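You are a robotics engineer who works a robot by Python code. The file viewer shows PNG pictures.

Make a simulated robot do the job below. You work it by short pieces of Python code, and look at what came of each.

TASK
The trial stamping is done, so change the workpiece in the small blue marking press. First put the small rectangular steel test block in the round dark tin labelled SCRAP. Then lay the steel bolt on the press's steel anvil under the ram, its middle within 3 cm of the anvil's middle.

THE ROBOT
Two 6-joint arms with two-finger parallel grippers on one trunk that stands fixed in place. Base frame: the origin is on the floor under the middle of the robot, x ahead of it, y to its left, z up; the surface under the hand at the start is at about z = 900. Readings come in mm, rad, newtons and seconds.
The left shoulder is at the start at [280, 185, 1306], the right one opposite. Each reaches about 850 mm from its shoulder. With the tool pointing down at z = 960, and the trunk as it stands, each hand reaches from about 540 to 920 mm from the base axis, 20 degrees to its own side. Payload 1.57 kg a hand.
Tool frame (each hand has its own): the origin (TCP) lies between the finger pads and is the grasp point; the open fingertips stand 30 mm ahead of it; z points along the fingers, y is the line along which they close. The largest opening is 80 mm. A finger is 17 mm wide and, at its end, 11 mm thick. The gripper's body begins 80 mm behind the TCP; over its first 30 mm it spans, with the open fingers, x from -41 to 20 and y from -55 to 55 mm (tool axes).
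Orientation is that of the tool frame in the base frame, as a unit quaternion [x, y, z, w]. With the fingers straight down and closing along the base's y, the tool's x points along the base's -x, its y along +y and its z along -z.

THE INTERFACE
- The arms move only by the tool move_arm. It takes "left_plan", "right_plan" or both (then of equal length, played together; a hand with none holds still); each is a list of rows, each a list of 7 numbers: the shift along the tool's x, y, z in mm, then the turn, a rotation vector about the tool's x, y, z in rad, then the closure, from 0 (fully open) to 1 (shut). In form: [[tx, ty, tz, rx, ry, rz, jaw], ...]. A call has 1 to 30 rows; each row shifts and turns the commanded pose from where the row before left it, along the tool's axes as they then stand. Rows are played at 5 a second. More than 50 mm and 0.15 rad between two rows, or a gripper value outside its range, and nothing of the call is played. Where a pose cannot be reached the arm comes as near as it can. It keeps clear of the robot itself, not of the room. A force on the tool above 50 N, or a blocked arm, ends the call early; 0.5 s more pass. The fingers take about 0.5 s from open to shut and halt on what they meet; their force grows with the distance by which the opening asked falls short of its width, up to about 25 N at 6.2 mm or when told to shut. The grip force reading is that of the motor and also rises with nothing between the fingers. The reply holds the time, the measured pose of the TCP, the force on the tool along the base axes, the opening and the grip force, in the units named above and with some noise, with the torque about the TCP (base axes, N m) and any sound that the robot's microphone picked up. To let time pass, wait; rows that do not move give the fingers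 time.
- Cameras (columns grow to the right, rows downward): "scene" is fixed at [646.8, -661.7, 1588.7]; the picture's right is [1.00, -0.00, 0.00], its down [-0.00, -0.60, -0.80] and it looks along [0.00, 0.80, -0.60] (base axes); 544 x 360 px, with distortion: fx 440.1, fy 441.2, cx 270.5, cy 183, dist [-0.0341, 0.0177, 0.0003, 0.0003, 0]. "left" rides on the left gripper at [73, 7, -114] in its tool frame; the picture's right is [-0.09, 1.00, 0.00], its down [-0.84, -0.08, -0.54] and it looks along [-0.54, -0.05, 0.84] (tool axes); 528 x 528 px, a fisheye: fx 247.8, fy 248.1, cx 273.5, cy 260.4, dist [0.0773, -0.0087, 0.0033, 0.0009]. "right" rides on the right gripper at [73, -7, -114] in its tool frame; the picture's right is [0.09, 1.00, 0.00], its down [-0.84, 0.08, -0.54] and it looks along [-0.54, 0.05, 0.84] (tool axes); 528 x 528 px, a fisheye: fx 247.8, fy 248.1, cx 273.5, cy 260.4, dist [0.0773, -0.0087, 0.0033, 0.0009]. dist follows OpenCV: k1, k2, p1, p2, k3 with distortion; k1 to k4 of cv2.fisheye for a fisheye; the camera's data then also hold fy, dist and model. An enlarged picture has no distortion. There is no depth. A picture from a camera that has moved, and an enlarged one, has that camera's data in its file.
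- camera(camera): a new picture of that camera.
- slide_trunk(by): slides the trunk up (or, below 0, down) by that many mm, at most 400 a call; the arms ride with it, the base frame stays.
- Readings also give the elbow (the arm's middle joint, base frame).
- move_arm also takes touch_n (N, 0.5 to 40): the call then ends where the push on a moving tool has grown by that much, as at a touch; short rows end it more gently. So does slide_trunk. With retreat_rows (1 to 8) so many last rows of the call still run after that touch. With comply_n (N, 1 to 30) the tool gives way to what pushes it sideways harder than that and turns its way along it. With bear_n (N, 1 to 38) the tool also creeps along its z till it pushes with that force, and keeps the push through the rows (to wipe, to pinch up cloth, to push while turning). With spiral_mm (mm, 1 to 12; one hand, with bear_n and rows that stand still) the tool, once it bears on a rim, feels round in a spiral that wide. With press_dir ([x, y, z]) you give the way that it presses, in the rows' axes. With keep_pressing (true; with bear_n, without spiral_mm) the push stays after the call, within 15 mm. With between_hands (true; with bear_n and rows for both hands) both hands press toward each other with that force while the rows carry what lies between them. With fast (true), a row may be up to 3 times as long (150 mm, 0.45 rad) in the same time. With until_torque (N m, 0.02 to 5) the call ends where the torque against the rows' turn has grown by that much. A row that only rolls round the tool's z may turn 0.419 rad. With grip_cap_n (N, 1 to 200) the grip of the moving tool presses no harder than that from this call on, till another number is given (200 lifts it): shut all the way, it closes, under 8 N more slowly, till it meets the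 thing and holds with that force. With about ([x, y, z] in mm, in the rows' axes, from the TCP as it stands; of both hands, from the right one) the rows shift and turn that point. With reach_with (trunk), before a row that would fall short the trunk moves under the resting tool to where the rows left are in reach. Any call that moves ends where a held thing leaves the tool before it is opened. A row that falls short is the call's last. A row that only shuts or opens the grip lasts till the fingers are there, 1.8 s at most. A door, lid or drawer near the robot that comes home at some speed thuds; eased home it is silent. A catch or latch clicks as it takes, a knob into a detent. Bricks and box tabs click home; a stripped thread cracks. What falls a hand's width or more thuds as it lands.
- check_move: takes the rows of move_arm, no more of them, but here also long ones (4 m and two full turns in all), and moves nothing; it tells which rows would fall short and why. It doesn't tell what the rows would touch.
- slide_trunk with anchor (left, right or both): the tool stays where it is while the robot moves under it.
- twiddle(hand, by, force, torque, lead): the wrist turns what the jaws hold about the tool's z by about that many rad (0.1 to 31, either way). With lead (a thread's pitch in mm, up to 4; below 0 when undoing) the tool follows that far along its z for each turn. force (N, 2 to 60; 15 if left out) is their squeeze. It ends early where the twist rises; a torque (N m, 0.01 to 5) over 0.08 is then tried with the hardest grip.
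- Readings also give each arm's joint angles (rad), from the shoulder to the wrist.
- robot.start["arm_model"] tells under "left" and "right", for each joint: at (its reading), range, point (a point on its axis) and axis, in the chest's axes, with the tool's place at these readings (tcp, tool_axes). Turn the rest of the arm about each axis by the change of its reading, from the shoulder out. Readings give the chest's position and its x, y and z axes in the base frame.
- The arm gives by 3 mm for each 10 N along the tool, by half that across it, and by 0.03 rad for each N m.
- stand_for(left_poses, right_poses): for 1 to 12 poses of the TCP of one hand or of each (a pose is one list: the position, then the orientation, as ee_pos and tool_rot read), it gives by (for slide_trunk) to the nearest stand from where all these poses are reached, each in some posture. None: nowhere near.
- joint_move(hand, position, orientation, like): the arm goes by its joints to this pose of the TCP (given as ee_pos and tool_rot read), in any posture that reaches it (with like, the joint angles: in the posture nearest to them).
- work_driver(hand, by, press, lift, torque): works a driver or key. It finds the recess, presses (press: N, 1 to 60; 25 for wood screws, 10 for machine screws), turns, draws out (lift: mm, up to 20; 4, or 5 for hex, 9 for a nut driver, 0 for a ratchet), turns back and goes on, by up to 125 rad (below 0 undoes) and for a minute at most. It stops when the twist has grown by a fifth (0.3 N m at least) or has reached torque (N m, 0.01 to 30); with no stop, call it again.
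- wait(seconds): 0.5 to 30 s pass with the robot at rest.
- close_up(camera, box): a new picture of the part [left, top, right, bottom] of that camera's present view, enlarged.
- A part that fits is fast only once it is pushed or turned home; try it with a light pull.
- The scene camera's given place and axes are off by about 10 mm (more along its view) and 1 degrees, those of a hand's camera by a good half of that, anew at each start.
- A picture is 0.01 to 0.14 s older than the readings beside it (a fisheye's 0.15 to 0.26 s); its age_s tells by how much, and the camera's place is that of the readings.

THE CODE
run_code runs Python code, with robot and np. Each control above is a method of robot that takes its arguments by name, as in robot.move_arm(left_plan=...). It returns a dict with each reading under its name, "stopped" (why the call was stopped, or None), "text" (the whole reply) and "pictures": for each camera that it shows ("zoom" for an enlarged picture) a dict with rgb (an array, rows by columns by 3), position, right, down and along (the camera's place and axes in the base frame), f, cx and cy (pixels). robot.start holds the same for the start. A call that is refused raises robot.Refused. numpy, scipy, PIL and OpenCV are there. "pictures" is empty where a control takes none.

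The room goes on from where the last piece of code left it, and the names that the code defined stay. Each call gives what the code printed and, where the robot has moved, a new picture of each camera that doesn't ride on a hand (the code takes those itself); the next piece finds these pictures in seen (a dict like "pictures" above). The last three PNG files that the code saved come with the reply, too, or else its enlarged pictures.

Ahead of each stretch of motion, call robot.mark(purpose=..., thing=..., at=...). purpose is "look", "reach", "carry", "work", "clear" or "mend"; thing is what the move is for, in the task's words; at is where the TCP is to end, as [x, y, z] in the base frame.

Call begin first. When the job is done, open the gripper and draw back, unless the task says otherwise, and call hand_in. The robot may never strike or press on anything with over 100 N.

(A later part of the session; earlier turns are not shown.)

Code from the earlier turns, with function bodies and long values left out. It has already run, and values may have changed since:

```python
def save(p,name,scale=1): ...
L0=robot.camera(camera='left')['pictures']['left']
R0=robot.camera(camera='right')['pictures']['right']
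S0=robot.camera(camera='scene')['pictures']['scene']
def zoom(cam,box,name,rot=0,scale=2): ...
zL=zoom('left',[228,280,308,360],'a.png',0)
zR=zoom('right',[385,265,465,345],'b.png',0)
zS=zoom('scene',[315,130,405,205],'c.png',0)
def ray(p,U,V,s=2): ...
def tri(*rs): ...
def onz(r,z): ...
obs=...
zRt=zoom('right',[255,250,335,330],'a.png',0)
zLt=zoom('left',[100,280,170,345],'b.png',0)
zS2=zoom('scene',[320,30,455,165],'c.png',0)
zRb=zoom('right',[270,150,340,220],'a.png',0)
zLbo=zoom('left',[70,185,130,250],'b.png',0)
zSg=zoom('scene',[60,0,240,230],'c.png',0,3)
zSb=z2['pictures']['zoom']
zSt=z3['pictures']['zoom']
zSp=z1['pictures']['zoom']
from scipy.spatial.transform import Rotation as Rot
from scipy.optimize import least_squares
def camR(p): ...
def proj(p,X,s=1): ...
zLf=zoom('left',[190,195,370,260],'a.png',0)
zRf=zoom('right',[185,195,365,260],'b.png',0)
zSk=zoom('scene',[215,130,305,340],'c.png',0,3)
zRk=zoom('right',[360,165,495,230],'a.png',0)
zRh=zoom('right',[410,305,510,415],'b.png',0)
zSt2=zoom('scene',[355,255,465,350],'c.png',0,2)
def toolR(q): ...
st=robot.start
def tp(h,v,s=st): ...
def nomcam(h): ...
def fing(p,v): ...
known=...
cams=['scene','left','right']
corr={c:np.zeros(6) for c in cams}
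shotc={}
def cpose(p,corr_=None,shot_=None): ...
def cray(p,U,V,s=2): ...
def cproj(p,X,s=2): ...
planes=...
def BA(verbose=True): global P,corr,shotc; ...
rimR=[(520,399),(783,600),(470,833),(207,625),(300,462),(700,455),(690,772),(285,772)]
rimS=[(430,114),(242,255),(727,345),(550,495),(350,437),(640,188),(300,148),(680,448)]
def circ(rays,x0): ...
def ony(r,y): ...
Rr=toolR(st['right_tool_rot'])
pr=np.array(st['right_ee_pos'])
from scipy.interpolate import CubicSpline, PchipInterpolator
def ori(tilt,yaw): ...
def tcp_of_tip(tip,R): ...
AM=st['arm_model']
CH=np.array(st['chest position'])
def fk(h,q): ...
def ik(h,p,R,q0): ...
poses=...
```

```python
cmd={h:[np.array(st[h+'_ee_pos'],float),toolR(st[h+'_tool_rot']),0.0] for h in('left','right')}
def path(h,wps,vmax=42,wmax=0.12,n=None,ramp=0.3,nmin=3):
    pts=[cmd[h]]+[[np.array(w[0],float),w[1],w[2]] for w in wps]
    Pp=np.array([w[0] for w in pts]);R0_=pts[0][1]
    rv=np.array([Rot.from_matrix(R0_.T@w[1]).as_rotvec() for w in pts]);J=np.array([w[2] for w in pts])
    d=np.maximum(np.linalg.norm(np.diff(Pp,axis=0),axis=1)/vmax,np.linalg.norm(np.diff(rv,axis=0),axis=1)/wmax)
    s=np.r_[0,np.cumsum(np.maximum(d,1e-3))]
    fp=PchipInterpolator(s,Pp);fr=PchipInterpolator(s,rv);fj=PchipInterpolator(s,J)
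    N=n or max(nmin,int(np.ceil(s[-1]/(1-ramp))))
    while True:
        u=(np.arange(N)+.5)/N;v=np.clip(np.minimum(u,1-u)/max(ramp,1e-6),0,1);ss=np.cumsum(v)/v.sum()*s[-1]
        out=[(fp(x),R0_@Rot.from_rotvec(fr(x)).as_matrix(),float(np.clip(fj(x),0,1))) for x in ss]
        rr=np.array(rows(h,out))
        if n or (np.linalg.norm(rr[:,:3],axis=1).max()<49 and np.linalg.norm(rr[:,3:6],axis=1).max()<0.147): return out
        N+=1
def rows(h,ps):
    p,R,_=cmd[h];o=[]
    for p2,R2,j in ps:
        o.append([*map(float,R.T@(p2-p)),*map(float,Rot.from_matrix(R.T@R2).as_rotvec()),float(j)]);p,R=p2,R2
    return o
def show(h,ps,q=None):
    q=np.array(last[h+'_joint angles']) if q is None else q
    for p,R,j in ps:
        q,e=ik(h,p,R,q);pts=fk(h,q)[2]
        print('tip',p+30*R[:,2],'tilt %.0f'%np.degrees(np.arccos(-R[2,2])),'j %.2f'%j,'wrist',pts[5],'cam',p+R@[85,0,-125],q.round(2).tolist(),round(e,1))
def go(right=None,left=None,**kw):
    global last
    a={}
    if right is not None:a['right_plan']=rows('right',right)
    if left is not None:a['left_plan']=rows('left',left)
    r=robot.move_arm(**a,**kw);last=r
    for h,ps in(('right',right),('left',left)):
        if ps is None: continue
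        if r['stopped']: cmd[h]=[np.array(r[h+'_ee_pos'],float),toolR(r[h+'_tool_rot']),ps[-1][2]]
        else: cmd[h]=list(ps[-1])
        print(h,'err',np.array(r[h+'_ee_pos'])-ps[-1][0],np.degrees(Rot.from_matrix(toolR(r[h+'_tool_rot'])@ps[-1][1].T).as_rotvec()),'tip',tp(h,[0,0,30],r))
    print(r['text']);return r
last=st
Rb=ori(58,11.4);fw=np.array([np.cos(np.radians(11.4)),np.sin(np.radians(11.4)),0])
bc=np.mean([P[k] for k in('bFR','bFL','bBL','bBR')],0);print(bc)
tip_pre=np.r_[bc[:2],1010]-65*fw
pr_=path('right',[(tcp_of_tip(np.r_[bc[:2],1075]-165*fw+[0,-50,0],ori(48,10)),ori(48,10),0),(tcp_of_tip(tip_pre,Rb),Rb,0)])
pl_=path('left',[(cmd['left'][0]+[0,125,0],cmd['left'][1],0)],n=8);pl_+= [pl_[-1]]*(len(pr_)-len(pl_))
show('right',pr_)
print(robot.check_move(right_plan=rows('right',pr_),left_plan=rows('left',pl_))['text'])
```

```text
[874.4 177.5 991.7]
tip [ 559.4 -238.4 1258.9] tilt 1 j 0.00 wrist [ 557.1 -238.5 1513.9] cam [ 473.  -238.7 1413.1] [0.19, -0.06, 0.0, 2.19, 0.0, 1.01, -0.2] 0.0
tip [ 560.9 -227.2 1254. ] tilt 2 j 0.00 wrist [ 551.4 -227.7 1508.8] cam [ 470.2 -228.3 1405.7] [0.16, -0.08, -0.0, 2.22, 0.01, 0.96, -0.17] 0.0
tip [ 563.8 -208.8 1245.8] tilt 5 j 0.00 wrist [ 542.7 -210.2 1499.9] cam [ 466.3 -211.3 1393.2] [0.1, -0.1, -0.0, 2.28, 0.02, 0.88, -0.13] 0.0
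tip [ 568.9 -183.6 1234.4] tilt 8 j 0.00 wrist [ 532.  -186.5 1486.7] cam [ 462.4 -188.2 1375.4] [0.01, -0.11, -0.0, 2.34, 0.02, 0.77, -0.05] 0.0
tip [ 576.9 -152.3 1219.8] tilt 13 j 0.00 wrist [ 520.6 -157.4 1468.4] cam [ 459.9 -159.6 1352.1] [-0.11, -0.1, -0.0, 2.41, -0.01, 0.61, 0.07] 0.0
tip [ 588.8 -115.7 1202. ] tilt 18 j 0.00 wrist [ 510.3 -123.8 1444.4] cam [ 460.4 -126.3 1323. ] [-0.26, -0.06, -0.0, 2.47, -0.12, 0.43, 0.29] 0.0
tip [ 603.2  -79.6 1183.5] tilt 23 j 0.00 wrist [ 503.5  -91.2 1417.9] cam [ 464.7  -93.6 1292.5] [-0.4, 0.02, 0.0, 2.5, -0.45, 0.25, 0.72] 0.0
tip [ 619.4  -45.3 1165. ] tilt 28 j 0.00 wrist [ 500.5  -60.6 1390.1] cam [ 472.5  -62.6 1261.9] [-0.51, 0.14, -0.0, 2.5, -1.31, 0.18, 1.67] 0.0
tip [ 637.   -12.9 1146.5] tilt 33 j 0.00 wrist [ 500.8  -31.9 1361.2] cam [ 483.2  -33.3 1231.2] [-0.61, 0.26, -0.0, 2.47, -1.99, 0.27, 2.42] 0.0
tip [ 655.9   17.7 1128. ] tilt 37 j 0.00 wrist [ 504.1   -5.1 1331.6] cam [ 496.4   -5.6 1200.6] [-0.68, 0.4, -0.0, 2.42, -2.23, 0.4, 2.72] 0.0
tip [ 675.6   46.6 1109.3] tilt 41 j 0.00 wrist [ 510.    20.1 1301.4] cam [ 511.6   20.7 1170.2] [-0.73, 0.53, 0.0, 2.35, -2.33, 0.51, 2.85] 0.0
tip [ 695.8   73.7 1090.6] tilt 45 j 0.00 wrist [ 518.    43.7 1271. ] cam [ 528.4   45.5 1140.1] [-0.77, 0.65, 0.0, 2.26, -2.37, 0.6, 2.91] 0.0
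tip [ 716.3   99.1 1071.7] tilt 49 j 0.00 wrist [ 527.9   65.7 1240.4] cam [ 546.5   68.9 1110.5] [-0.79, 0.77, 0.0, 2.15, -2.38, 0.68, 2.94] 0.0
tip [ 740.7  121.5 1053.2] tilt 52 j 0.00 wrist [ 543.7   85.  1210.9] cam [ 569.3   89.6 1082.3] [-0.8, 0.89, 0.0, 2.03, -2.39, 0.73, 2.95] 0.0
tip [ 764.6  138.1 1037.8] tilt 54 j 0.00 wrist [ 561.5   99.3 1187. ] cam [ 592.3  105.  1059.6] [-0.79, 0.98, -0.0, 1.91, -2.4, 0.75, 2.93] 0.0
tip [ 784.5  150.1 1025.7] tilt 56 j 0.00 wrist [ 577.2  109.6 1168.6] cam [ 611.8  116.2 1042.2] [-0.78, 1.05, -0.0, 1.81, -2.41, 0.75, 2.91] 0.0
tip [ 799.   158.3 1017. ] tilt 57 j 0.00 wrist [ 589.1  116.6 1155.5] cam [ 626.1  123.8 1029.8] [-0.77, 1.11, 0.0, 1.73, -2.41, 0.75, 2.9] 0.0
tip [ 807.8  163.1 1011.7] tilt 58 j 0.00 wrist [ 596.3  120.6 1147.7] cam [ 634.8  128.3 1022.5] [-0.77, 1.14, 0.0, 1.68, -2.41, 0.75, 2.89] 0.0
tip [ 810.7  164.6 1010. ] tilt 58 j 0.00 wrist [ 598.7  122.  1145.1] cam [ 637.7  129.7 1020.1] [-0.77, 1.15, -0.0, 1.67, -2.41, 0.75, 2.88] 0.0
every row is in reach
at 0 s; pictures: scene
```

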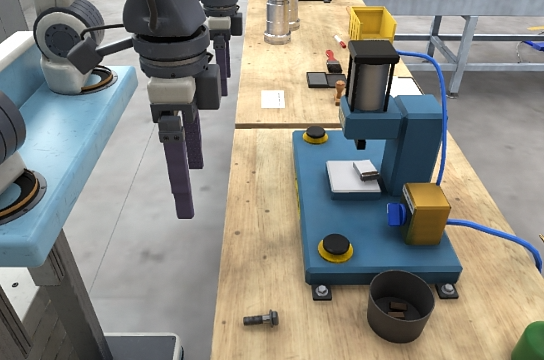

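```python
qs=np.array(st['right_joint angles'])
qg,e=ik('right',tcp_of_tip(tip_pre,Rb),Rb,np.array([-0.77,1.15,0,1.67,0.73,-0.75,-0.26]));print(qg.round(3).tolist(),e)
def showq(h,Q):
    for q in Q:
        p,R,pts=fk(h,q)
        print('tip',p+30*R[:,2],'tilt %.0f'%np.degrees(np.arccos(-R[2,2])),'wrist',pts[5],'cam',p+R@[85,0,-125],q.round(2).tolist())
showq('right',np.linspace(qs,qg,13))
```

```text
[-0.767, 1.147, 0.0, 1.666, 0.734, -0.75, -0.257] 3.126388037344441e-13
tip [ 559.8 -241.6 1262.6] tilt 0 wrist [ 559.6 -241.4 1517.6] cam [ 474.7 -241.6 1417.6] [0.2, -0.06, 0.0, 2.17, 0.0, 1.03, -0.2]
tip [ 613.2 -212.8 1245.2] tilt 6 wrist [ 588.7 -221.8 1498.8] cam [ 513.8 -222.4 1391. ] [0.12, 0.04, 0.0, 2.13, 0.06, 0.88, -0.21]
tip [ 662.1 -179.  1227.3] tilt 12 wrist [ 614.8 -197.9 1477.2] cam [ 550.2 -197.4 1363. ] [0.04, 0.14, 0.0, 2.09, 0.12, 0.73, -0.21]
tip [ 705.7 -141.5 1208.9] tilt 17 wrist [ 637.3 -170.  1452.9] cam [ 583.  -167.5 1333.4] [-0.04, 0.24, 0.0, 2.04, 0.18, 0.59, -0.22]
tip [ 743.4 -101.8 1189.6] tilt 22 wrist [ 655.3 -138.8 1426. ] cam [ 611.2 -133.8 1302.4] [-0.12, 0.34, 0.0, 2.0, 0.24, 0.44, -0.22]
tip [ 774.8  -61.  1169.2] tilt 27 wrist [ 668.3 -105.1 1396.7] cam [ 634.3  -97.4 1270.1] [-0.2, 0.44, 0.0, 1.96, 0.31, 0.29, -0.22]
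tip [ 799.6  -20.4 1147.8] tilt 32 wrist [ 675.7  -69.7 1365.2] cam [ 651.8  -59.7 1236.5] [-0.28, 0.54, 0.0, 1.92, 0.37, 0.14, -0.23]
tip [ 817.7   18.8 1125.4] tilt 36 wrist [ 677.3  -33.6 1331.8] cam [ 663.5  -21.8 1201.8] [-0.36, 0.65, 0.0, 1.88, 0.43, -0.01, -0.23]
tip [ 829.    55.7 1102.2] tilt 40 wrist [ 672.9    2.2 1296.7] cam [ 669.2   15.  1166.1] [-0.44, 0.75, 0.0, 1.83, 0.49, -0.16, -0.24]
tip [ 833.6   89.4 1078.5] tilt 45 wrist [ 662.6   36.6 1260.1] cam [ 669.2   49.6 1129.7] [-0.53, 0.85, 0.0, 1.79, 0.55, -0.3, -0.24]
tip [ 831.9  119.2 1054.9] tilt 49 wrist [ 646.5   68.7 1222.5] cam [ 663.5   80.9 1092.9] [-0.61, 0.95, 0.0, 1.75, 0.61, -0.45, -0.25]
tip [ 824.1  144.4 1031.8] tilt 53 wrist [ 625.    97.5 1184.1] cam [ 652.8  107.9 1056.2] [-0.69, 1.05, 0.0, 1.71, 0.67, -0.6, -0.25]
tip [ 810.7  164.6 1010. ] tilt 58 wrist [ 598.7  122.  1145.2] cam [ 637.7  129.7 1020.1] [-0.77, 1.15, 0.0, 1.67, 0.73, -0.75, -0.26]
at 0 s; pictures: none, as the robot has not moved
```

```python
def hpath(h,tips,Rg,jaw,qguess,vmax=44,ramp=0.25,wprof=None,jprof=None):
    p0,R0_,j0=cmd[h]
    qa,_=ik(h,p0,R0_,np.array(last[h+'_joint angles']))
    qb,e=ik(h,tcp_of_tip(tips[-1],Rg),Rg,np.array(qguess));assert e<0.1
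    T=np.array([p0+30*R0_[:,2]]+[np.array(t,float) for t in tips])
    s=np.r_[0,np.cumsum(np.linalg.norm(np.diff(T,axis=0),axis=1))];f=PchipInterpolator(s,T)
    fw_=PchipInterpolator(s,np.r_[0,wprof] if wprof is not None else s/s[-1])
    fj=PchipInterpolator(s,np.r_[0,jprof] if jprof is not None else s/s[-1])
    N=int(np.ceil(s[-1]/vmax/(1-ramp)))
    while True:
        u=(np.arange(N)+.5)/N;v=np.clip(np.minimum(u,1-u)/ramp,0,1);ss=np.cumsum(v)/v.sum()*s[-1]
        out=[];q=qa.copy()
        for x in ss:
            w=qa[4:]+(qb[4:]-qa[4:])*fw_(x)
            def r(a):
                p,R,_=fk(h,np.r_[a[0],a[1],0,a[2],w]);return p+30*R[:,2]-f(x)
            a=least_squares(r,q[[0,1,3]]).x;q=np.r_[a[0],a[1],0,a[2],w]
            p,R,_=fk(h,q);out.append((p,Rot.from_matrix(R).as_matrix(),float(j0+(jaw-j0)*np.clip(fj(x),0,1))))
        out[-1]=(tcp_of_tip(tips[-1],Rg),Rg,jaw)
        rr=np.array(rows(h,out))
        if np.linalg.norm(rr[:,:3],axis=1).max()<49 and np.linalg.norm(rr[:,3:6],axis=1).max()<0.14: return out
        N+=1
pr_=hpath('right',[np.r_[bc[:2],1070]-130*fw+[0,-50,0],tip_pre],Rb,0,qg)
pl_=path('left',[(cmd['left'][0]+[0,125,0],cmd['left'][1],0)],n=8);pl_+= [pl_[-1]]*(len(pr_)-len(pl_))
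show('right',pr_)
print(robot.check_move(right_plan=rows('right',pr_),left_plan=rows('left',pl_))['text'])
```

```text
tip [ 560.5 -237.4 1258.8] tilt 1 j 0.00 wrist [ 557.9 -238.3 1513.8] cam [ 473.9 -238.8 1412.9] [0.19, -0.06, -0.0, 2.19, 0.01, 1.01, -0.2] 0.0
tip [ 565.2 -223.2 1253.5] tilt 3 j 0.00 wrist [ 554.9 -227.3 1508.3] cam [ 474.  -228.8 1404.9] [0.15, -0.07, -0.0, 2.21, 0.03, 0.96, -0.21] 0.0
tip [ 573.4 -200.  1244.5] tilt 5 j 0.00 wrist [ 551.5 -209.9 1498.4] cam [ 475.7 -212.6 1391.3] [0.09, -0.07, 0.0, 2.25, 0.06, 0.88, -0.21] 0.0
tip [ 585.7 -168.5 1231.4] tilt 9 j 0.00 wrist [ 550.1 -187.1 1483.2] cam [ 480.6 -190.3 1371.8] [0.01, -0.05, -0.0, 2.29, 0.11, 0.76, -0.21] 0.0
tip [ 601.7 -131.4 1214.5] tilt 13 j 0.00 wrist [ 552.4 -160.4 1463. ] cam [ 489.8 -163.2 1347.7] [-0.09, -0.0, 0.0, 2.32, 0.17, 0.62, -0.22] 0.0
tip [ 618.9  -95.8 1196.9] tilt 16 j 0.00 wrist [ 557.5 -133.7 1441.5] cam [ 501.3 -135.5 1322.8] [-0.18, 0.07, 0.0, 2.33, 0.22, 0.48, -0.22] 0.0
tip [ 637.   -61.5 1178.4] tilt 20 j 0.00 wrist [ 563.7 -106.5 1418.5] cam [ 514. -107. 1297.] [-0.27, 0.16, 0.0, 2.32, 0.28, 0.35, -0.22] 0.0
tip [ 656.1  -28.6 1159.3] tilt 23 j 0.00 wrist [ 569.9  -78.5 1394.1] cam [ 527.2  -77.7 1269.9] [-0.35, 0.25, 0.0, 2.3, 0.34, 0.21, -0.23] 0.0
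tip [ 675.9    3.2 1139.6] tilt 26 j 0.00 wrist [ 575.5  -49.8 1367.9] cam [ 540.7  -47.9 1241.3] [-0.43, 0.36, 0.0, 2.26, 0.4, 0.07, -0.23] 0.0
tip [ 696.5   33.9 1119.3] tilt 30 j 0.00 wrist [ 580.2  -20.6 1339.6] cam [ 554.4  -17.7 1210.9] [-0.5, 0.47, 0.0, 2.21, 0.45, -0.07, -0.24] 0.0
tip [ 717.6   63.4 1098.6] tilt 35 j 0.00 wrist [ 583.8    8.9 1308.7] cam [ 568.3   12.6 1178.4] [-0.57, 0.58, -0.0, 2.15, 0.51, -0.21, -0.24] 0.0
tip [ 739.2   92.  1077.5] tilt 39 j 0.00 wrist [ 586.5   38.6 1274.6] cam [ 582.7   43.1 1143.4] [-0.63, 0.71, -0.0, 2.07, 0.57, -0.35, -0.25] 0.0
tip [ 761.9  119.1 1055.6] tilt 45 j 0.00 wrist [ 589.1   68.2 1236.1] cam [ 598.5   73.4 1105.2] [-0.69, 0.84, -0.0, 1.96, 0.63, -0.49, -0.25] 0.0
tip [ 782.7  139.7 1036.1] tilt 50 j 0.00 wrist [ 592.8   91.9 1199.4] cam [ 614.3   97.9 1070. ] [-0.73, 0.97, -0.0, 1.85, 0.67, -0.6, -0.25] 0.0
tip [ 798.2  153.7 1021.6] tilt 54 j 0.00 wrist [ 595.9  108.6 1170.3] cam [ 626.9  115.5 1042.9] [-0.75, 1.06, -0.0, 1.76, 0.71, -0.68, -0.26] 0.0
tip [ 807.5  161.9 1012.9] tilt 57 j 0.00 wrist [ 598.   118.6 1151.6] cam [ 634.9  126.2 1025.9] [-0.76, 1.13, -0.0, 1.69, 0.73, -0.73, -0.26] 0.0
tip [ 810.7  164.6 1010. ] tilt 58 j 0.00 wrist [ 598.7  122.  1145.2] cam [ 637.7  129.7 1020.1] [-0.77, 1.15, 0.0, 1.67, 0.73, -0.75, -0.26] 0.0
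every row is in reach
at 0 s; pictures: scene
```

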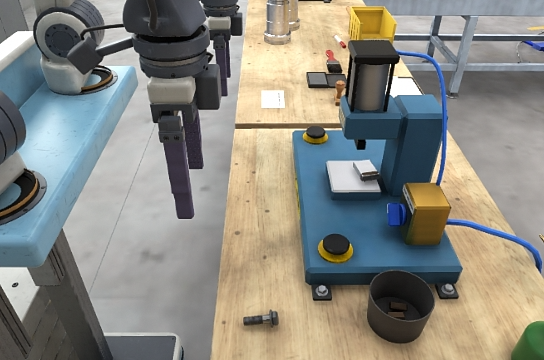

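```python
robot.mark(purpose='reach',thing='steel test block',at=list(map(float,tcp_of_tip(np.r_[bc[:2],987],Rb))))
r=go(right=pr_,left=pl_)
def shot(h,name):
    p=robot.camera(camera=h)['pictures'][h];p['cam']=h;p['shot']=name if h!='scene' else None;return p
def zs(h,box,fn,name,scale=2):
    z=zoom(h,box,fn,0,scale);z['cam']=h;z['shot']=name if h!='scene' else None;return z
R1=shot('right','R1');save(R1,'R1.png',2)
uv=np.array([cproj(R1,P[k],1) for k in('aFR','aFL','aBR','bBL','bBR')]);print(uv)
zR1=zs('right',[int(uv[:,0].min()-10),int(uv[:,1].min()-10),int(uv[:,0].max()+10),int(uv[:,1].max()+10)],'a.png','R1')
for k in('aFR','aFL','aBR','bFR','bFL','bBL','bBR','bFRlow','bFLlow'): print(k,cproj(zR1,P[k]))
```

```text
right err [-0.   1.1  0.8] [-0.1  0.1  0.1] tip [ 810.6  165.7 1010.8]
left err [-0.9  1.3 -1.3] [0. 0. 0.] tip [ 560.3  338.  1179.1]
t: 4.2
left_ee_pos: [560.3, 338.0, 1209.1]
left_tool_rot: [0.0, 1.0, 0.0, 0.0]
left_force: [0.3, 0.2, 0.3]
left_torque: [0.0, 0.0, 0.0]
left_grip_width: 80.0
left_gripper_force: 0.0
left_joint angles: [0.499, 0.18, 0.0, 2.206, 0.0, 0.756, -0.499]
left_elbow: [364.2, 228.6, 1620.3]
right_ee_pos: [785.7, 160.7, 1026.7]
right_tool_rot: [-0.088, 0.871, 0.048, 0.482]
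right_force: [-0.2, -0.4, -0.3]
right_torque: [-0.04, 0.0, 0.0]
right_grip_width: 80.3
right_gripper_force: 0.1
right_joint angles: [-0.768, 1.141, 0.0, 1.663, 0.744, -0.742, -0.269]
right_elbow: [504.0, 32.3, 1411.7]
left joints allow a turn about the tool's z of: [2.443, -3.491]
right joints allow a turn about the tool's z of: [3.142, -2.618]
trunk travel left (down, up): [-901.0, 89.0]
chest position: [280.9, 0.4, 1306.8]
chest axes: [[1.0, 0.0, -0.0001], [0.0, 1.0, -0.0001], [0.0001, 0.0001, 1.0]]
[[199.  162.7]
 [364.5 189.6]
 [202.9 198.9]
 [296.8 221.9]
 [239.7 217.6]]
aFR [ 69.5 373.6]
aFL [980.9 525.5]
aBR [101.8 583.3]
bFR [285.9 651.1]
bFL [636.  680.1]
bBL [603.3 712.8]
bBR [304.7 689.2]
bFRlow [291.3 562.9]
bFLlow [643.  594.5]
at 4 s; pictures: scene, R1.png, a.png
```

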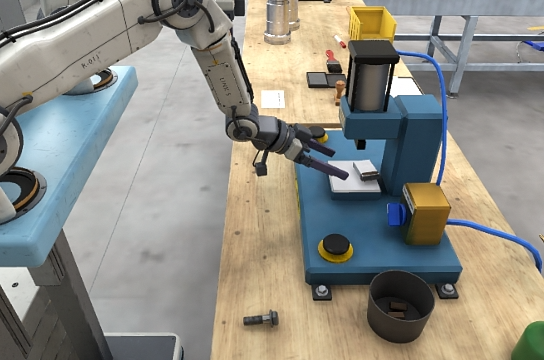

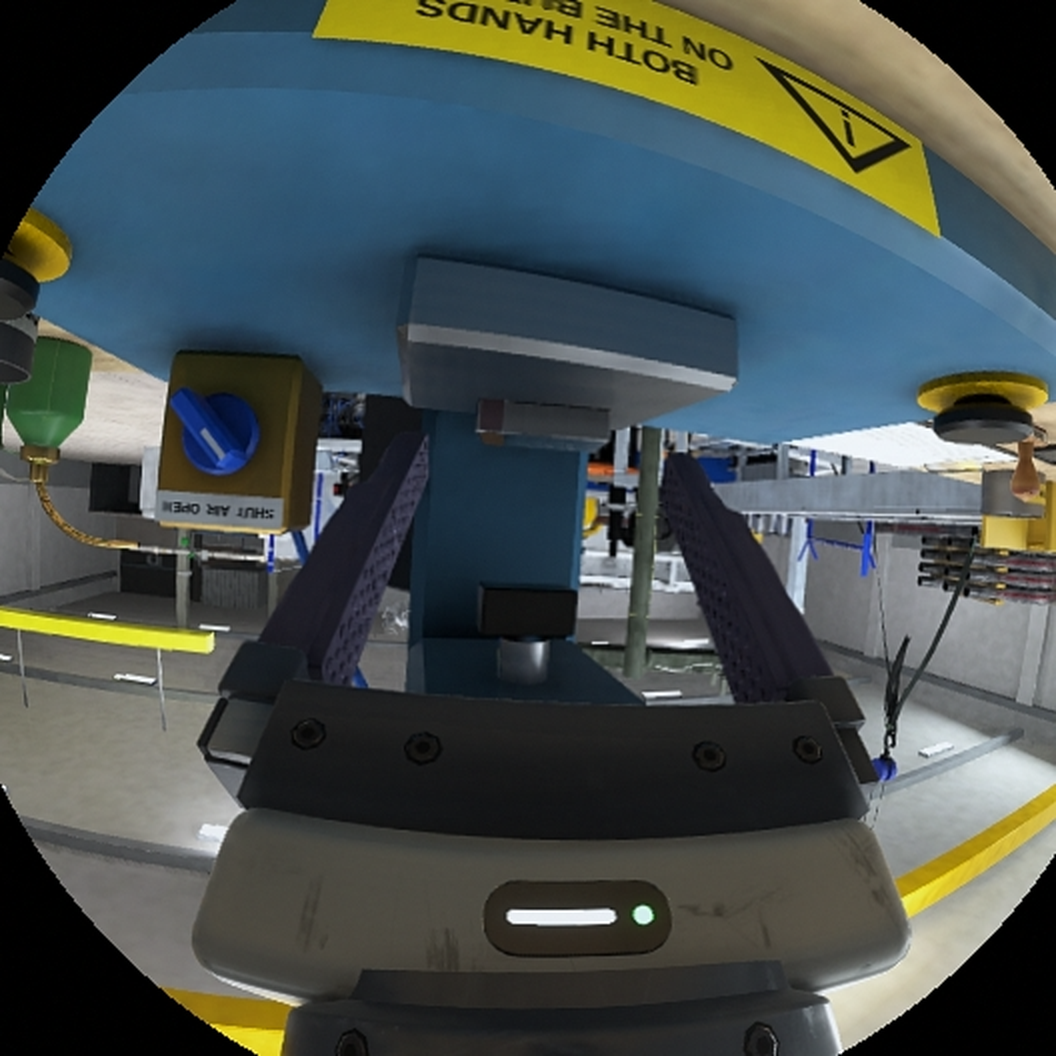

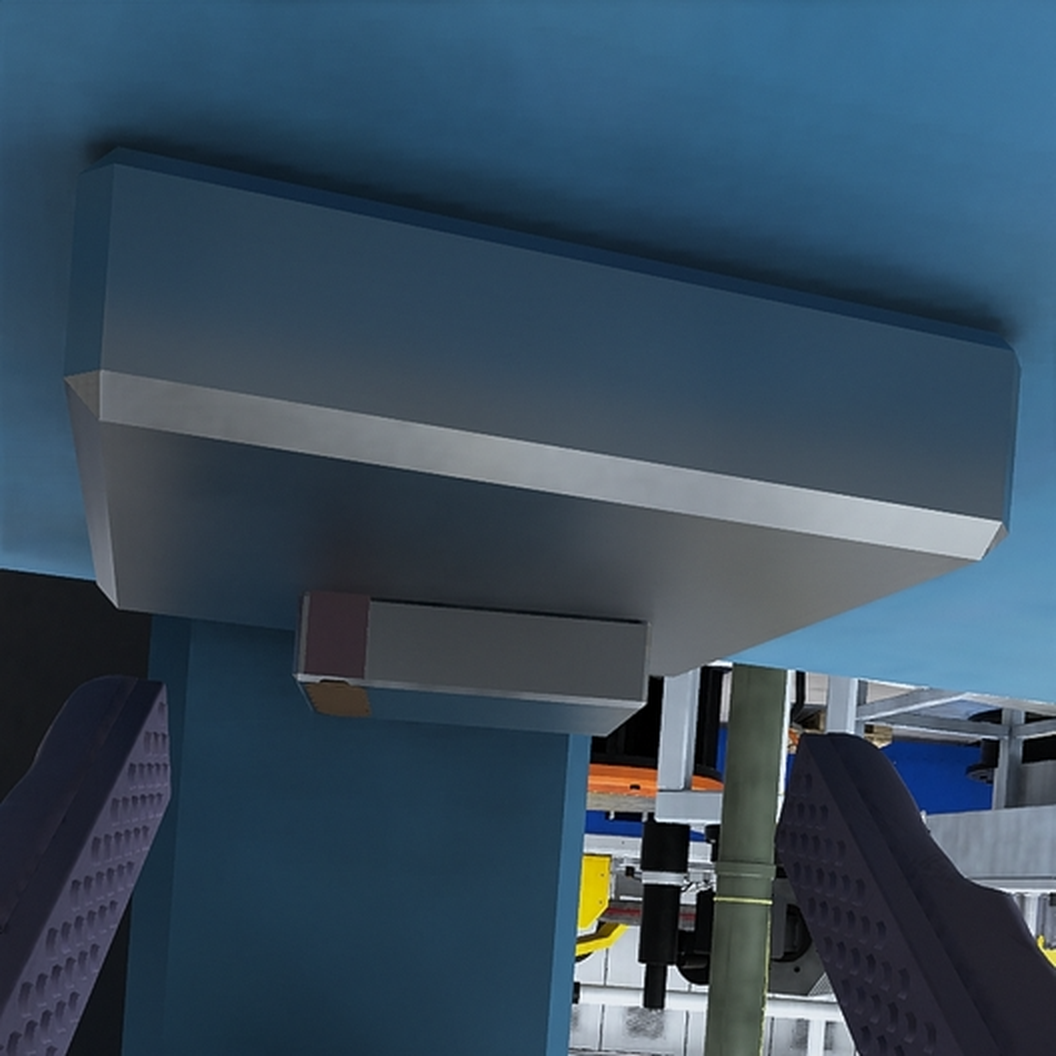

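```python
for k,q in {'aFR':(100,420),'aFL':(980,560),'aBR':(118,608),'bFR':(297,680),'bFL':(645,705),'bBL':(606,736),'bBR':(312,712),'bFRlow':(303,591),'bFLlow':(649,620)}.items(): obs[k].append((zR1,*q))
obs['lab1'].append((R1,313,38));obs['lab2'].append((R1,940,237))
BA(False)
zS3=zs('scene',[295,135,390,200],'a.png',None)
L1=shot('left','L1');uv=np.array([cproj(L1,X,1) for X in(P['aFR'],P['aFL'],P['aBR'],P['bBL'],tp('right',[0,45,0],last))]);print(uv)
zL1=zs('left',[int(uv[:,0].min()-10),int(uv[:,1].min()-10),int(uv[:,0].max()+10),int(uv[:,1].max()+10)],'b.png','L1')
for v in([7.5,40,29.5],[-7.5,40,29.5],[7.5,-40,29.5],[-7.5,-40,29.5]): print(v,cproj(zS3,tp('right',v,last)),cproj(zL1,tp('right',v,last)))
for k in('aFR','aFL','aBR','bFR','bFL','bBL','bBR'): print(k,P[k],cproj(zL1,P[k]))
zlab=zoom('right',[0,150,40,200],'c.png',180)
```

```text
cost 27.72911043645177 max 2.175106196632786
scene [-0.07, 0.56, -0.07] [-2.8  0.8 23.2]
left [-0.23, -0.24, 0.07] [-0.9  3.9 -4. ]
right [-0.33, 0.52, 0.43] [-1.8  1.9 -7.8]
[[174.5 301.6]
 [228.1 299. ]
 [189.6 335.2]
 [228.9 337.1]
 [209.5 310. ]]
[7.5, 40, 29.5] [420.8 250.2] [743.6 391.7]
[-7.5, 40, 29.5] [462.6 195.4] [748.8 495.8]
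[7.5, -40, 29.5] [549.3 471.3] [243.7 506.4]
[-7.5, -40, 29.5] [594.6 414.4] [241.5 609.2]
aFR [794.9 115.7 979.8] [195.  296.3]
aFL [794.8 227.5 980. ] [927.4 244.8]
aBR [897.2 115.6 980. ] [390.2 746.8]
bFR [862.6 146.4 994.9] [488.9 666.6]
bFL [851.2 203.6 994.6] [831.8 592.1]
bBL [888.7 211.1 995. ] [926.1 751.3]
bBR [900.4 153.8 995. ] [595.6 819.7]
at 4 s; pictures: a.png, b.png, c.png
```

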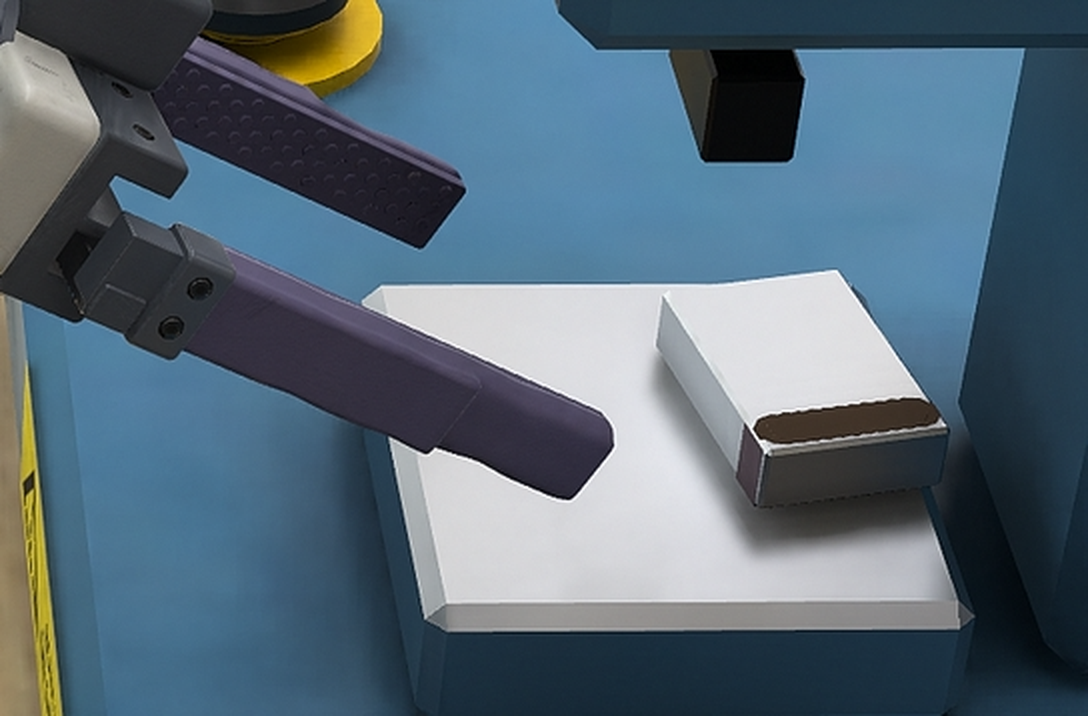

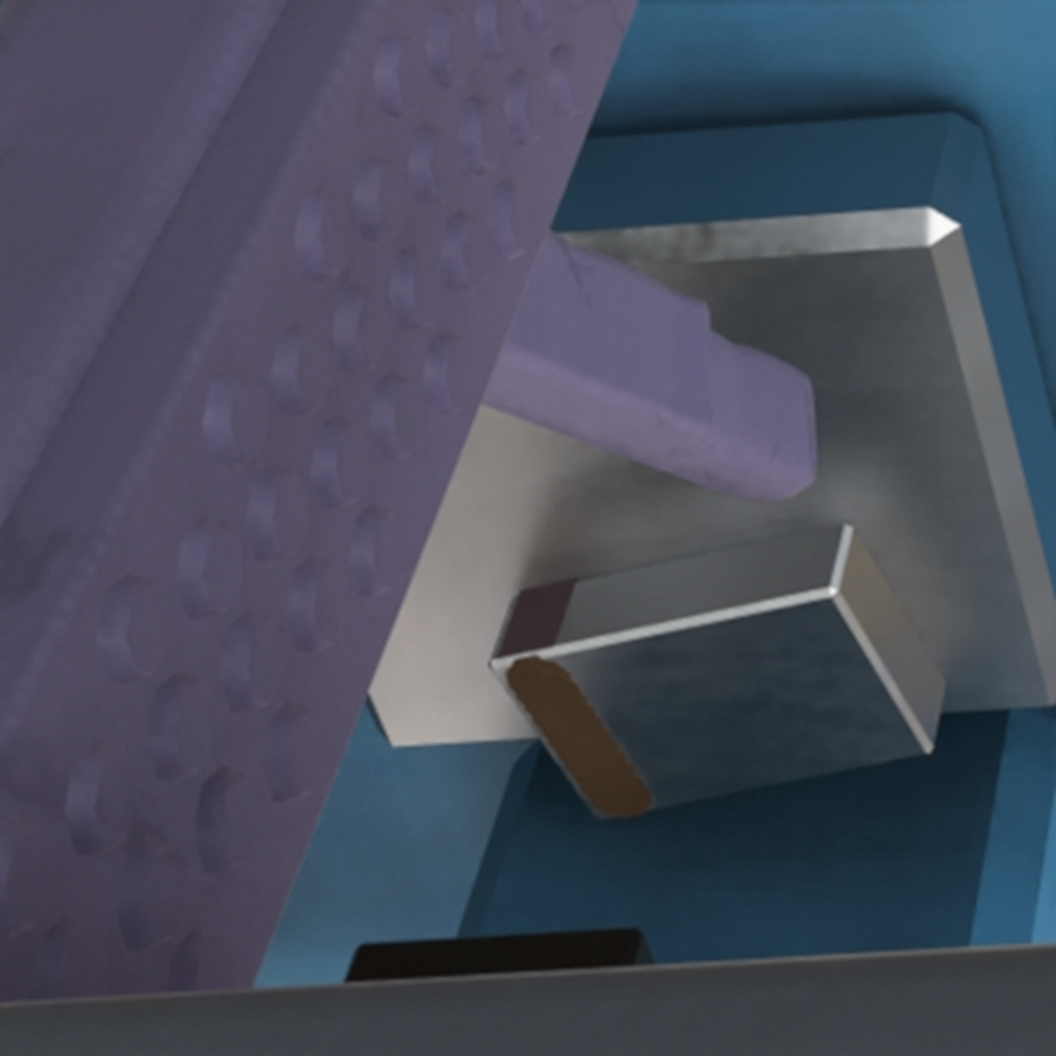

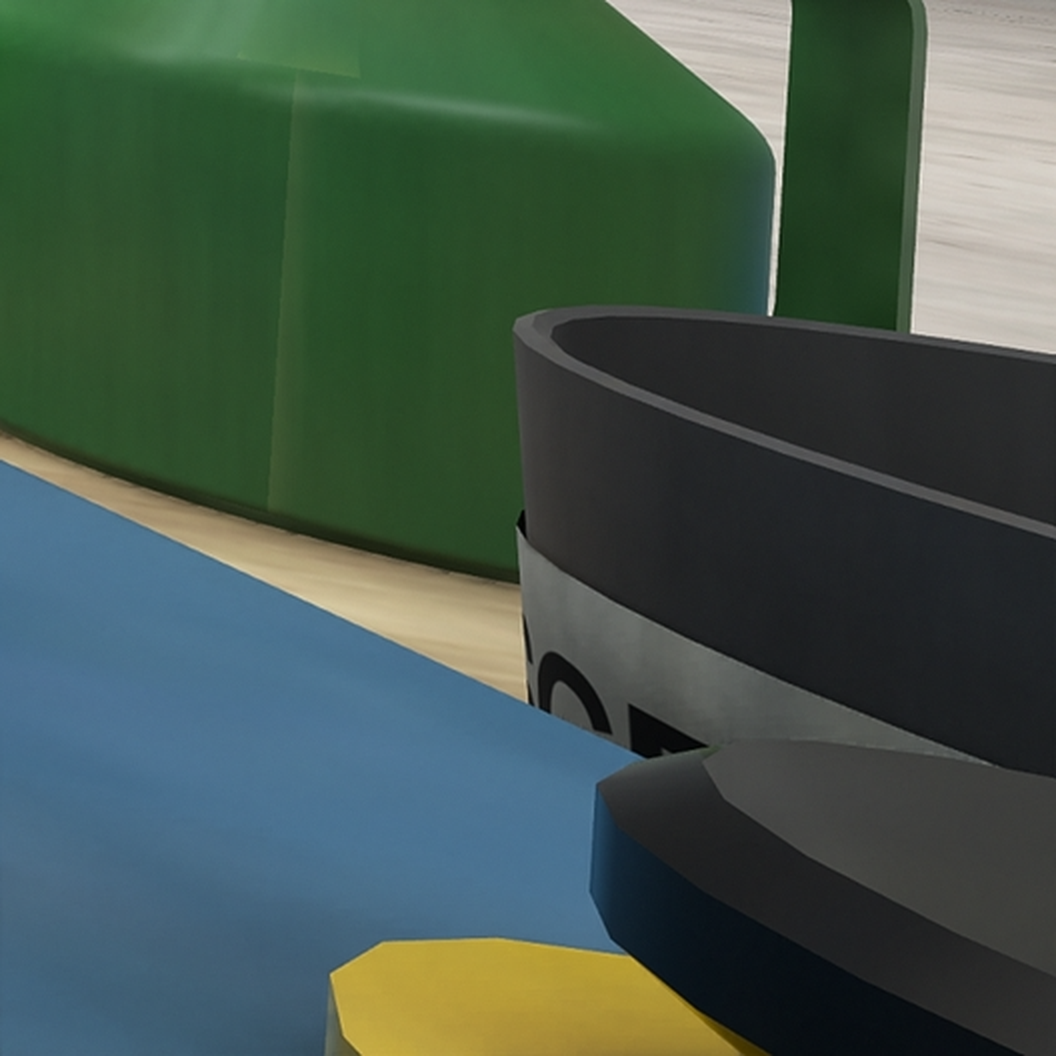

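```python
known+= [((zS3,423,247),tp('right',[7.5,40,29.5],last),0.7),((zS3,465,191),tp('right',[-7.5,40,29.5],last),0.7)]
for k,q in {'aFL':(930,246),'aBR':(392,746),'bFR':(493,665),'bFL':(833,592),'bBL':(929,751),'bFLlow':(848,526)}.items(): obs[k].append((zL1,*q))
BA()
bc=np.mean([P[k] for k in('bFR','bFL','bBL','bBR')],0);print(bc)
d=(P['bFL']-P['bFR']+P['bBL']-P['bBR'])/2;print(np.degrees(np.arctan2(-d[0],d[1])),np.linalg.norm(d))
tin=circ([cray(zRt,*q) for q in rimR]+[cray(zSt2,*q) for q in rimS],[880,-170,980,55]);print(tin)
```

```text
cost 29.33163550295516 max 2.2231320050763053
scene [-0.1, 0.53, -0.0] [-2.7  0.8 23.3]
left [-0.16, -0.3, 0.07] [-0.8  3.9 -3.8]
right [-0.27, 0.49, 0.44] [-1.8  1.9 -7.9]
aFR [794.5 115.4 979.4] [0.6 0.8 0.8] [0.1 0.2 0.1 0.2]
aFL [794.5 227.2 979.5] [0.6 0.8 0.7] [0.2 0.1 0.1 0.1 0.1]
aBR [896.7 115.3 979.5] [0.8 0.9 0.8] [0.1 0.1 0.2 0.1]
bFR [862.2 146.1 994.3] [0.7 0.9 0.8] [0.3 0.7 0.4 0.3 0.2]
bFL [850.8 203.3 994. ] [0.7 0.9 0.8] [0.1 0.4 0.4 0.5 0.1]
bBL [888.4 210.8 994.3] [0.7 0.9 0.8] [0.3 0.2 0.2 0.4 0.1]
bBR [900.  153.4 994.4] [0.8 0.9 0.8] [0.3 0.4 0.6 0.4]
bFRlow [861.9 145.9 979.7] [0.7 0.9 0.8] [0.2 0.3 0.3 0.1]
bFLlow [851.1 203.2 979.6] [0.7 0.9 0.8] [0.1 0.4 0.4 0.3 0.4]
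ramFR [ 841.8  151.6 1060.3] [0.7 0.8 0.7] [0.1 0.1 0.2]
ramFL [ 842.3  190.9 1060. ] [0.8 0.8 0.8] [0. 0.]
ramBR [ 859.1  152.1 1060. ] [0.9 1.2 0.9] [0.1 0.1]
k0 [566.1 330.9 899.2] [0.8 1.2 1. ] [0.1 0.  0.1]
k1 [613.4 292.4 899.2] [0.7 1.1 1. ] [0.1 0.3 0.3]
k2 [599.5 249.5 899.2] [0.7 1.  1. ] [0.1 0.2 0.1]
k3 [601.4 174.2 899.1] [0.7 0.9 1. ] [0.  0.1 0.1]
k4 [647.7 137.9 899.2] [0.7 0.9 1. ] [0.1 0.1 0. ]
k5 [581.5  65.2 899.1] [0.8 0.8 1. ] [0.1 0.2 0.1]
k6 [642.4  -8.6 899.2] [0.8 0.9 1. ] [0. 0.]
k7 [ 568.7 -166.   899. ] [1.  0.9 1. ] [0.1 0.2 0.1]
k8 [1014.8 -168.7  899.2] [1.7 1.2 1. ] [0.3 0.3]
foot1 [ 750.  -105.9  919. ] [1.1 1.1 2. ] [0.6 0.6]
foot2 [ 991.3 -105.2  918.7] [1.5 1.2 1.6] [0.1 0.1]
boltTip [ 606.5 -169.2  905.8] [1.  0.9 1.4] [0.1 0.1]
boltFl [ 654.1 -169.5  914.4] [0.9 0.9 1.2] [0.2 0.2 0.4]
lab1 [720.6  91.5 942.7] [0.7 0.8 0.9] [0.2 0.1 0.3]
lab2 [720.4 251.3 942.5] [0.7 1.  0.9] [0.  0.1 0.1]
headTopFR [ 812.7  127.8 1160.1] [1.1 1.7 1.1] [0.1 0.1]
headFrontTopR [ 805.8  129.1 1151.9] [1.1 1.7 1.2] [0.4 0.4]
headSideTopF [ 810.8  117.7 1153.8] [1.1 1.7 1.2] [0.3 0.3]
headFrontBotR [ 805.2  128.6 1108.1] [1.  1.7 1.3] [0.1 0.1]
headSideBotF [ 811.1  119.4 1107.9] [1.1 1.7 1.4] [0.9 0.9]
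capTopFR [ 810.9  130.5 1278.4] [1.2 1.8 0.9] [0.1 0.1]
capTopFL [ 811.2  206.9 1278.1] [1.2 2.1 0.9] [0. 0.]
[875.4 178.4 994.3]
11.361768522911133 58.39128983970263
(array([ 878.3, -161.6,  968.7,   54.1]), array([-0.1, -0.5, -0.4, -0.1,  0.3, -0.3,  0.3, -0.4, -0.1, -0.2,  0.1,
       -0. ,  0.7,  0.9,  0.2, -0.3]))
at 4 s; pictures: none, as the robot has not moved
```

```python
def sync(h): cmd[h][0]=np.array(last[h+'_ee_pos'],float)
sync('right');sync('left')
tip_g=np.r_[bc[:2],989.2]+6*fw
ps=path('right',[(tcp_of_tip(tip_g,Rb),Rb,0)],vmax=18)
r=go(right=ps)
R2=shot('right','R2');save(R2,'R1.png',2)
zR2=zs('right',[190,170,360,300],'a.png','R2')
zS4=zs('scene',[300,100,410,205],'b.png',None)
```

```text
right err [ 1.3 -1.7 -1. ] [-0.2  0.1  0. ] tip [882.5 177.9 988.2]
t: 5.8
left_ee_pos: [560.3, 338.0, 1209.1]
left_tool_rot: [0.0, 1.0, 0.0, 0.0]
left_force: [-0.2, 1.0, -0.6]
left_torque: [-0.02, 0.01, -0.03]
left_grip_width: 80.0
left_gripper_force: 0.1
left_joint angles: [0.499, 0.18, 0.0, 2.206, 0.0, 0.756, -0.499]
left_elbow: [364.2, 228.6, 1620.3]
right_ee_pos: [857.6, 172.9, 1004.1]
right_tool_rot: [-0.088, 0.871, 0.047, 0.482]
right_force: [-0.7, 0.2, 0.8]
right_torque: [0.01, 0.0, 0.02]
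right_grip_width: 80.3
right_gripper_force: 0.1
right_joint angles: [-0.689, 1.307, 0.0, 1.304, 0.82, -0.579, -0.456]
right_elbow: [530.4, 24.0, 1356.5]
right joints allow a turn about the tool's z of: [3.491, -2.443]
trunk travel left (down, up): [-901.0, 89.0]
chest position: [280.9, 0.4, 1306.8]
chest axes: [[1.0, 0.0, -0.0001], [0.0, 1.0, -0.0001], [0.0001, 0.0001, 1.0]]
at 6 s; pictures: scene, R1.png, a.png, b.png
```

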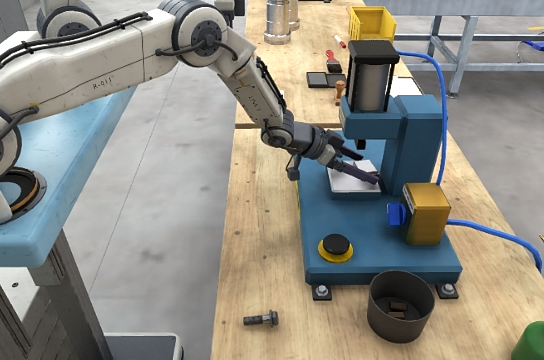

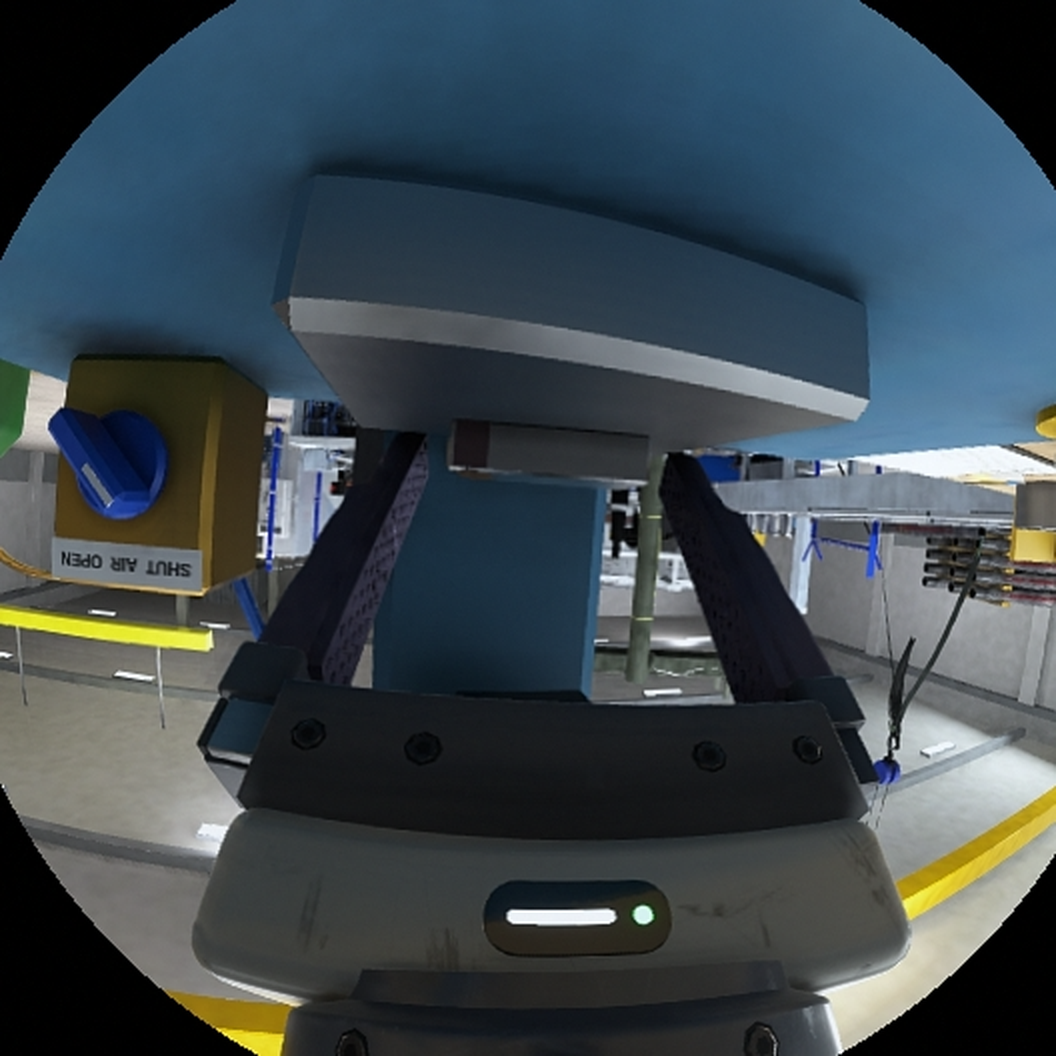

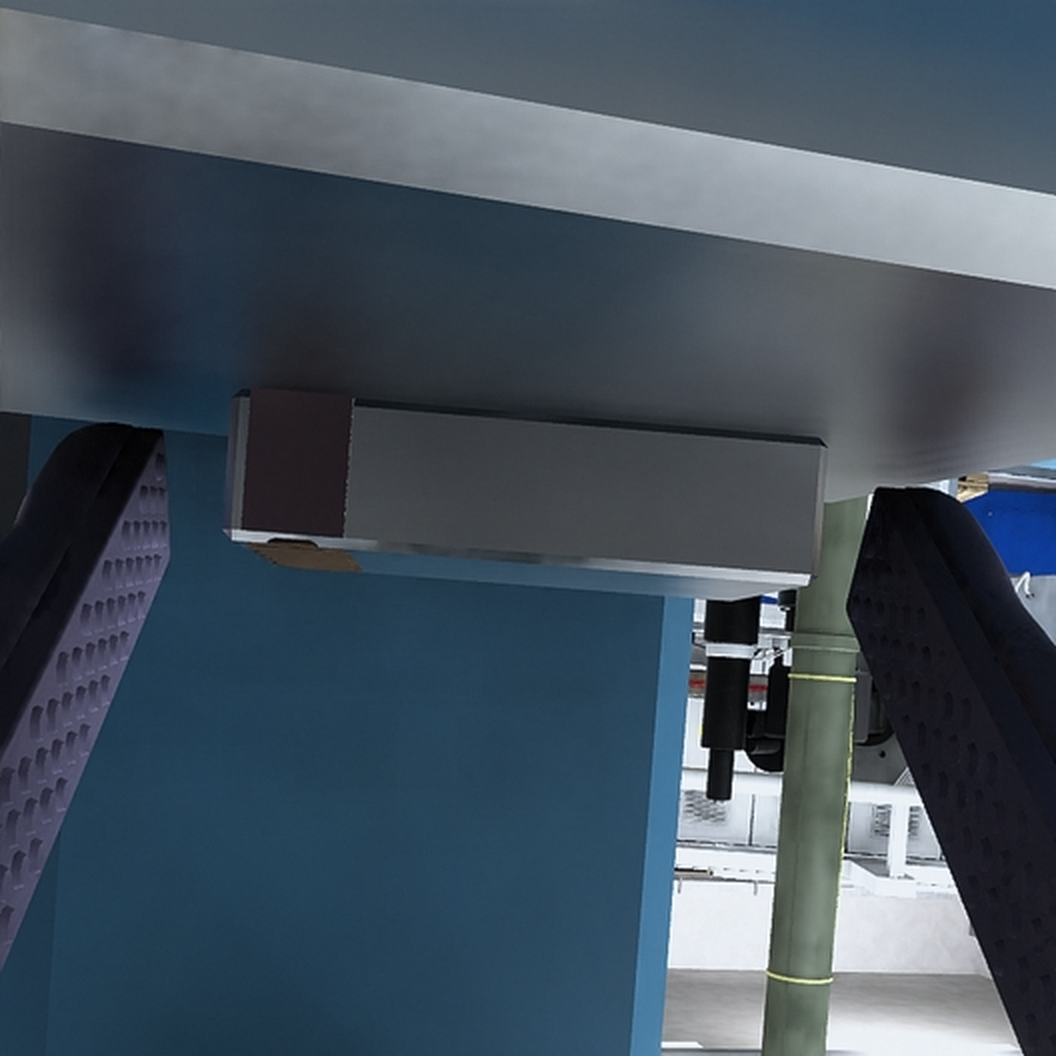

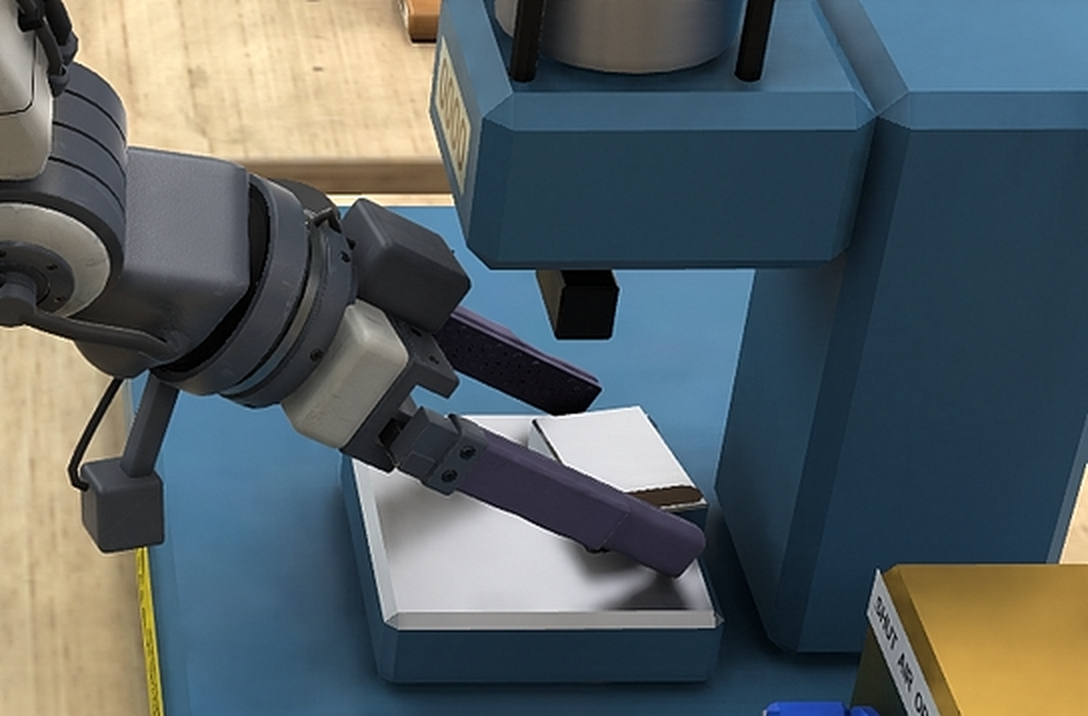

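```python
p,R,_=cmd['right']
r=go(right=[(p,R,1.0)])
assert 52<r['right_grip_width']<61
sync('right')
Tblk=[toolR(r['right_tool_rot']).T@(X-np.array(r['right_ee_pos'])) for k in('bFR','bFL','bBL','bBR') for X in (P[k],P[k]-[0,0,14.7])]
print(np.array(Tblk))
robot.mark(purpose='carry',thing='steel test block to the SCRAP tin',at=[870.,-161.6,962.])
t0=cmd['right'][0]+30*Rb[:,2]
ps=path('right',[(tcp_of_tip(t0+[0,0,6]-5*fw,Rb),Rb,1),(tcp_of_tip(t0+[0,0,22]-62*fw,Rb),Rb,1)],vmax=16)
r=go(right=ps)
zR3=zs('right',[190,170,360,300],'a.png','R3')
zS4=zs('scene',[280,100,410,205],'b.png',None)
```

```text
right err [ 1.7 -1.7 -0.9] [-0.2  0.1  0. ] tip [882.9 177.9 988.3]
t: 6.8
left_ee_pos: [560.2, 338.0, 1209.0]
left_tool_rot: [0.0, 1.0, 0.0, 0.0]
left_force: [-0.1, -0.6, 0.7]
left_mean force: [-0.08, 0.29, -0.05]
left_torque: [0.0, 0.0, -0.02]
left_grip_width: 80.0
left_gripper_force: 0.1
left_joint angles: [0.499, 0.18, 0.0, 2.206, 0.0, 0.756, -0.499]
left_elbow: [364.2, 228.6, 1620.3]
right_ee_pos: [858.0, 172.9, 1004.2]
right_tool_rot: [-0.088, 0.871, 0.047, 0.482]
right_force: [0.0, -0.8, 0.8]
right_mean force: [-0.16, -0.38, 0.34]
right_torque: [0.02, 0.05, -0.03]
right_grip_width: 59.3
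right_gripper_force: 25.0
right_joint angles: [-0.689, 1.307, 0.0, 1.302, 0.822, -0.579, -0.457]
right_elbow: [530.4, 24.0, 1356.5]
right joints allow a turn about the tool's z of: [3.491, -2.443]
trunk travel left (down, up): [-901.0, 89.0]
chest position: [280.9, 0.4, 1306.8]
chest axes: [[1.0, 0.0, -0.0001], [0.0, 1.0, -0.0001], [0.0001, 0.0001, 1.0]]
[[  9.1 -27.1   4.3]
 [ 21.5 -27.   12.1]
 [  9.1  31.2   4.5]
 [ 21.5  31.3  12.3]
 [-11.6  31.1  36.8]
 [  0.9  31.2  44.6]
 [-11.5 -27.4  36.8]
 [  1.  -27.3  44.6]]
right err [-1.1  0.5 -0.2] [-0.2  0.2 -0.1] tip [ 821.  166. 1010.]
t: 8.5
left_ee_pos: [560.3, 338.0, 1209.0]
left_tool_rot: [0.0, 1.0, 0.0, 0.0]
left_force: [-0.3, 0.4, 0.8]
left_torque: [-0.02, -0.01, 0.02]
left_grip_width: 80.0
left_gripper_force: 0.1
left_joint angles: [0.499, 0.18, 0.0, 2.206, 0.0, 0.756, -0.499]
left_elbow: [364.2, 228.6, 1620.3]
right_ee_pos: [796.1, 161.1, 1026.0]
right_tool_rot: [-0.087, 0.871, 0.046, 0.481]
right_force: [0.5, 0.3, -1.3]
right_torque: [-0.03, 0.05, 0.0]
right_grip_width: 59.3
right_gripper_force: 24.7
right_joint angles: [-0.754, 1.154, 0.0, 1.627, 0.747, -0.721, -0.291]
right_elbow: [510.3, 31.0, 1407.9]
right joints allow a turn about the tool's z of: [3.316, -2.618]
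trunk travel left (down, up): [-901.0, 89.0]
chest position: [281.0, 0.4, 1306.8]
chest axes: [[1.0, 0.0, -0.0002], [0.0, 1.0, -0.0001], [0.0002, 0.0001, 1.0]]
at 8 s; pictures: scene, a.png, b.png
```

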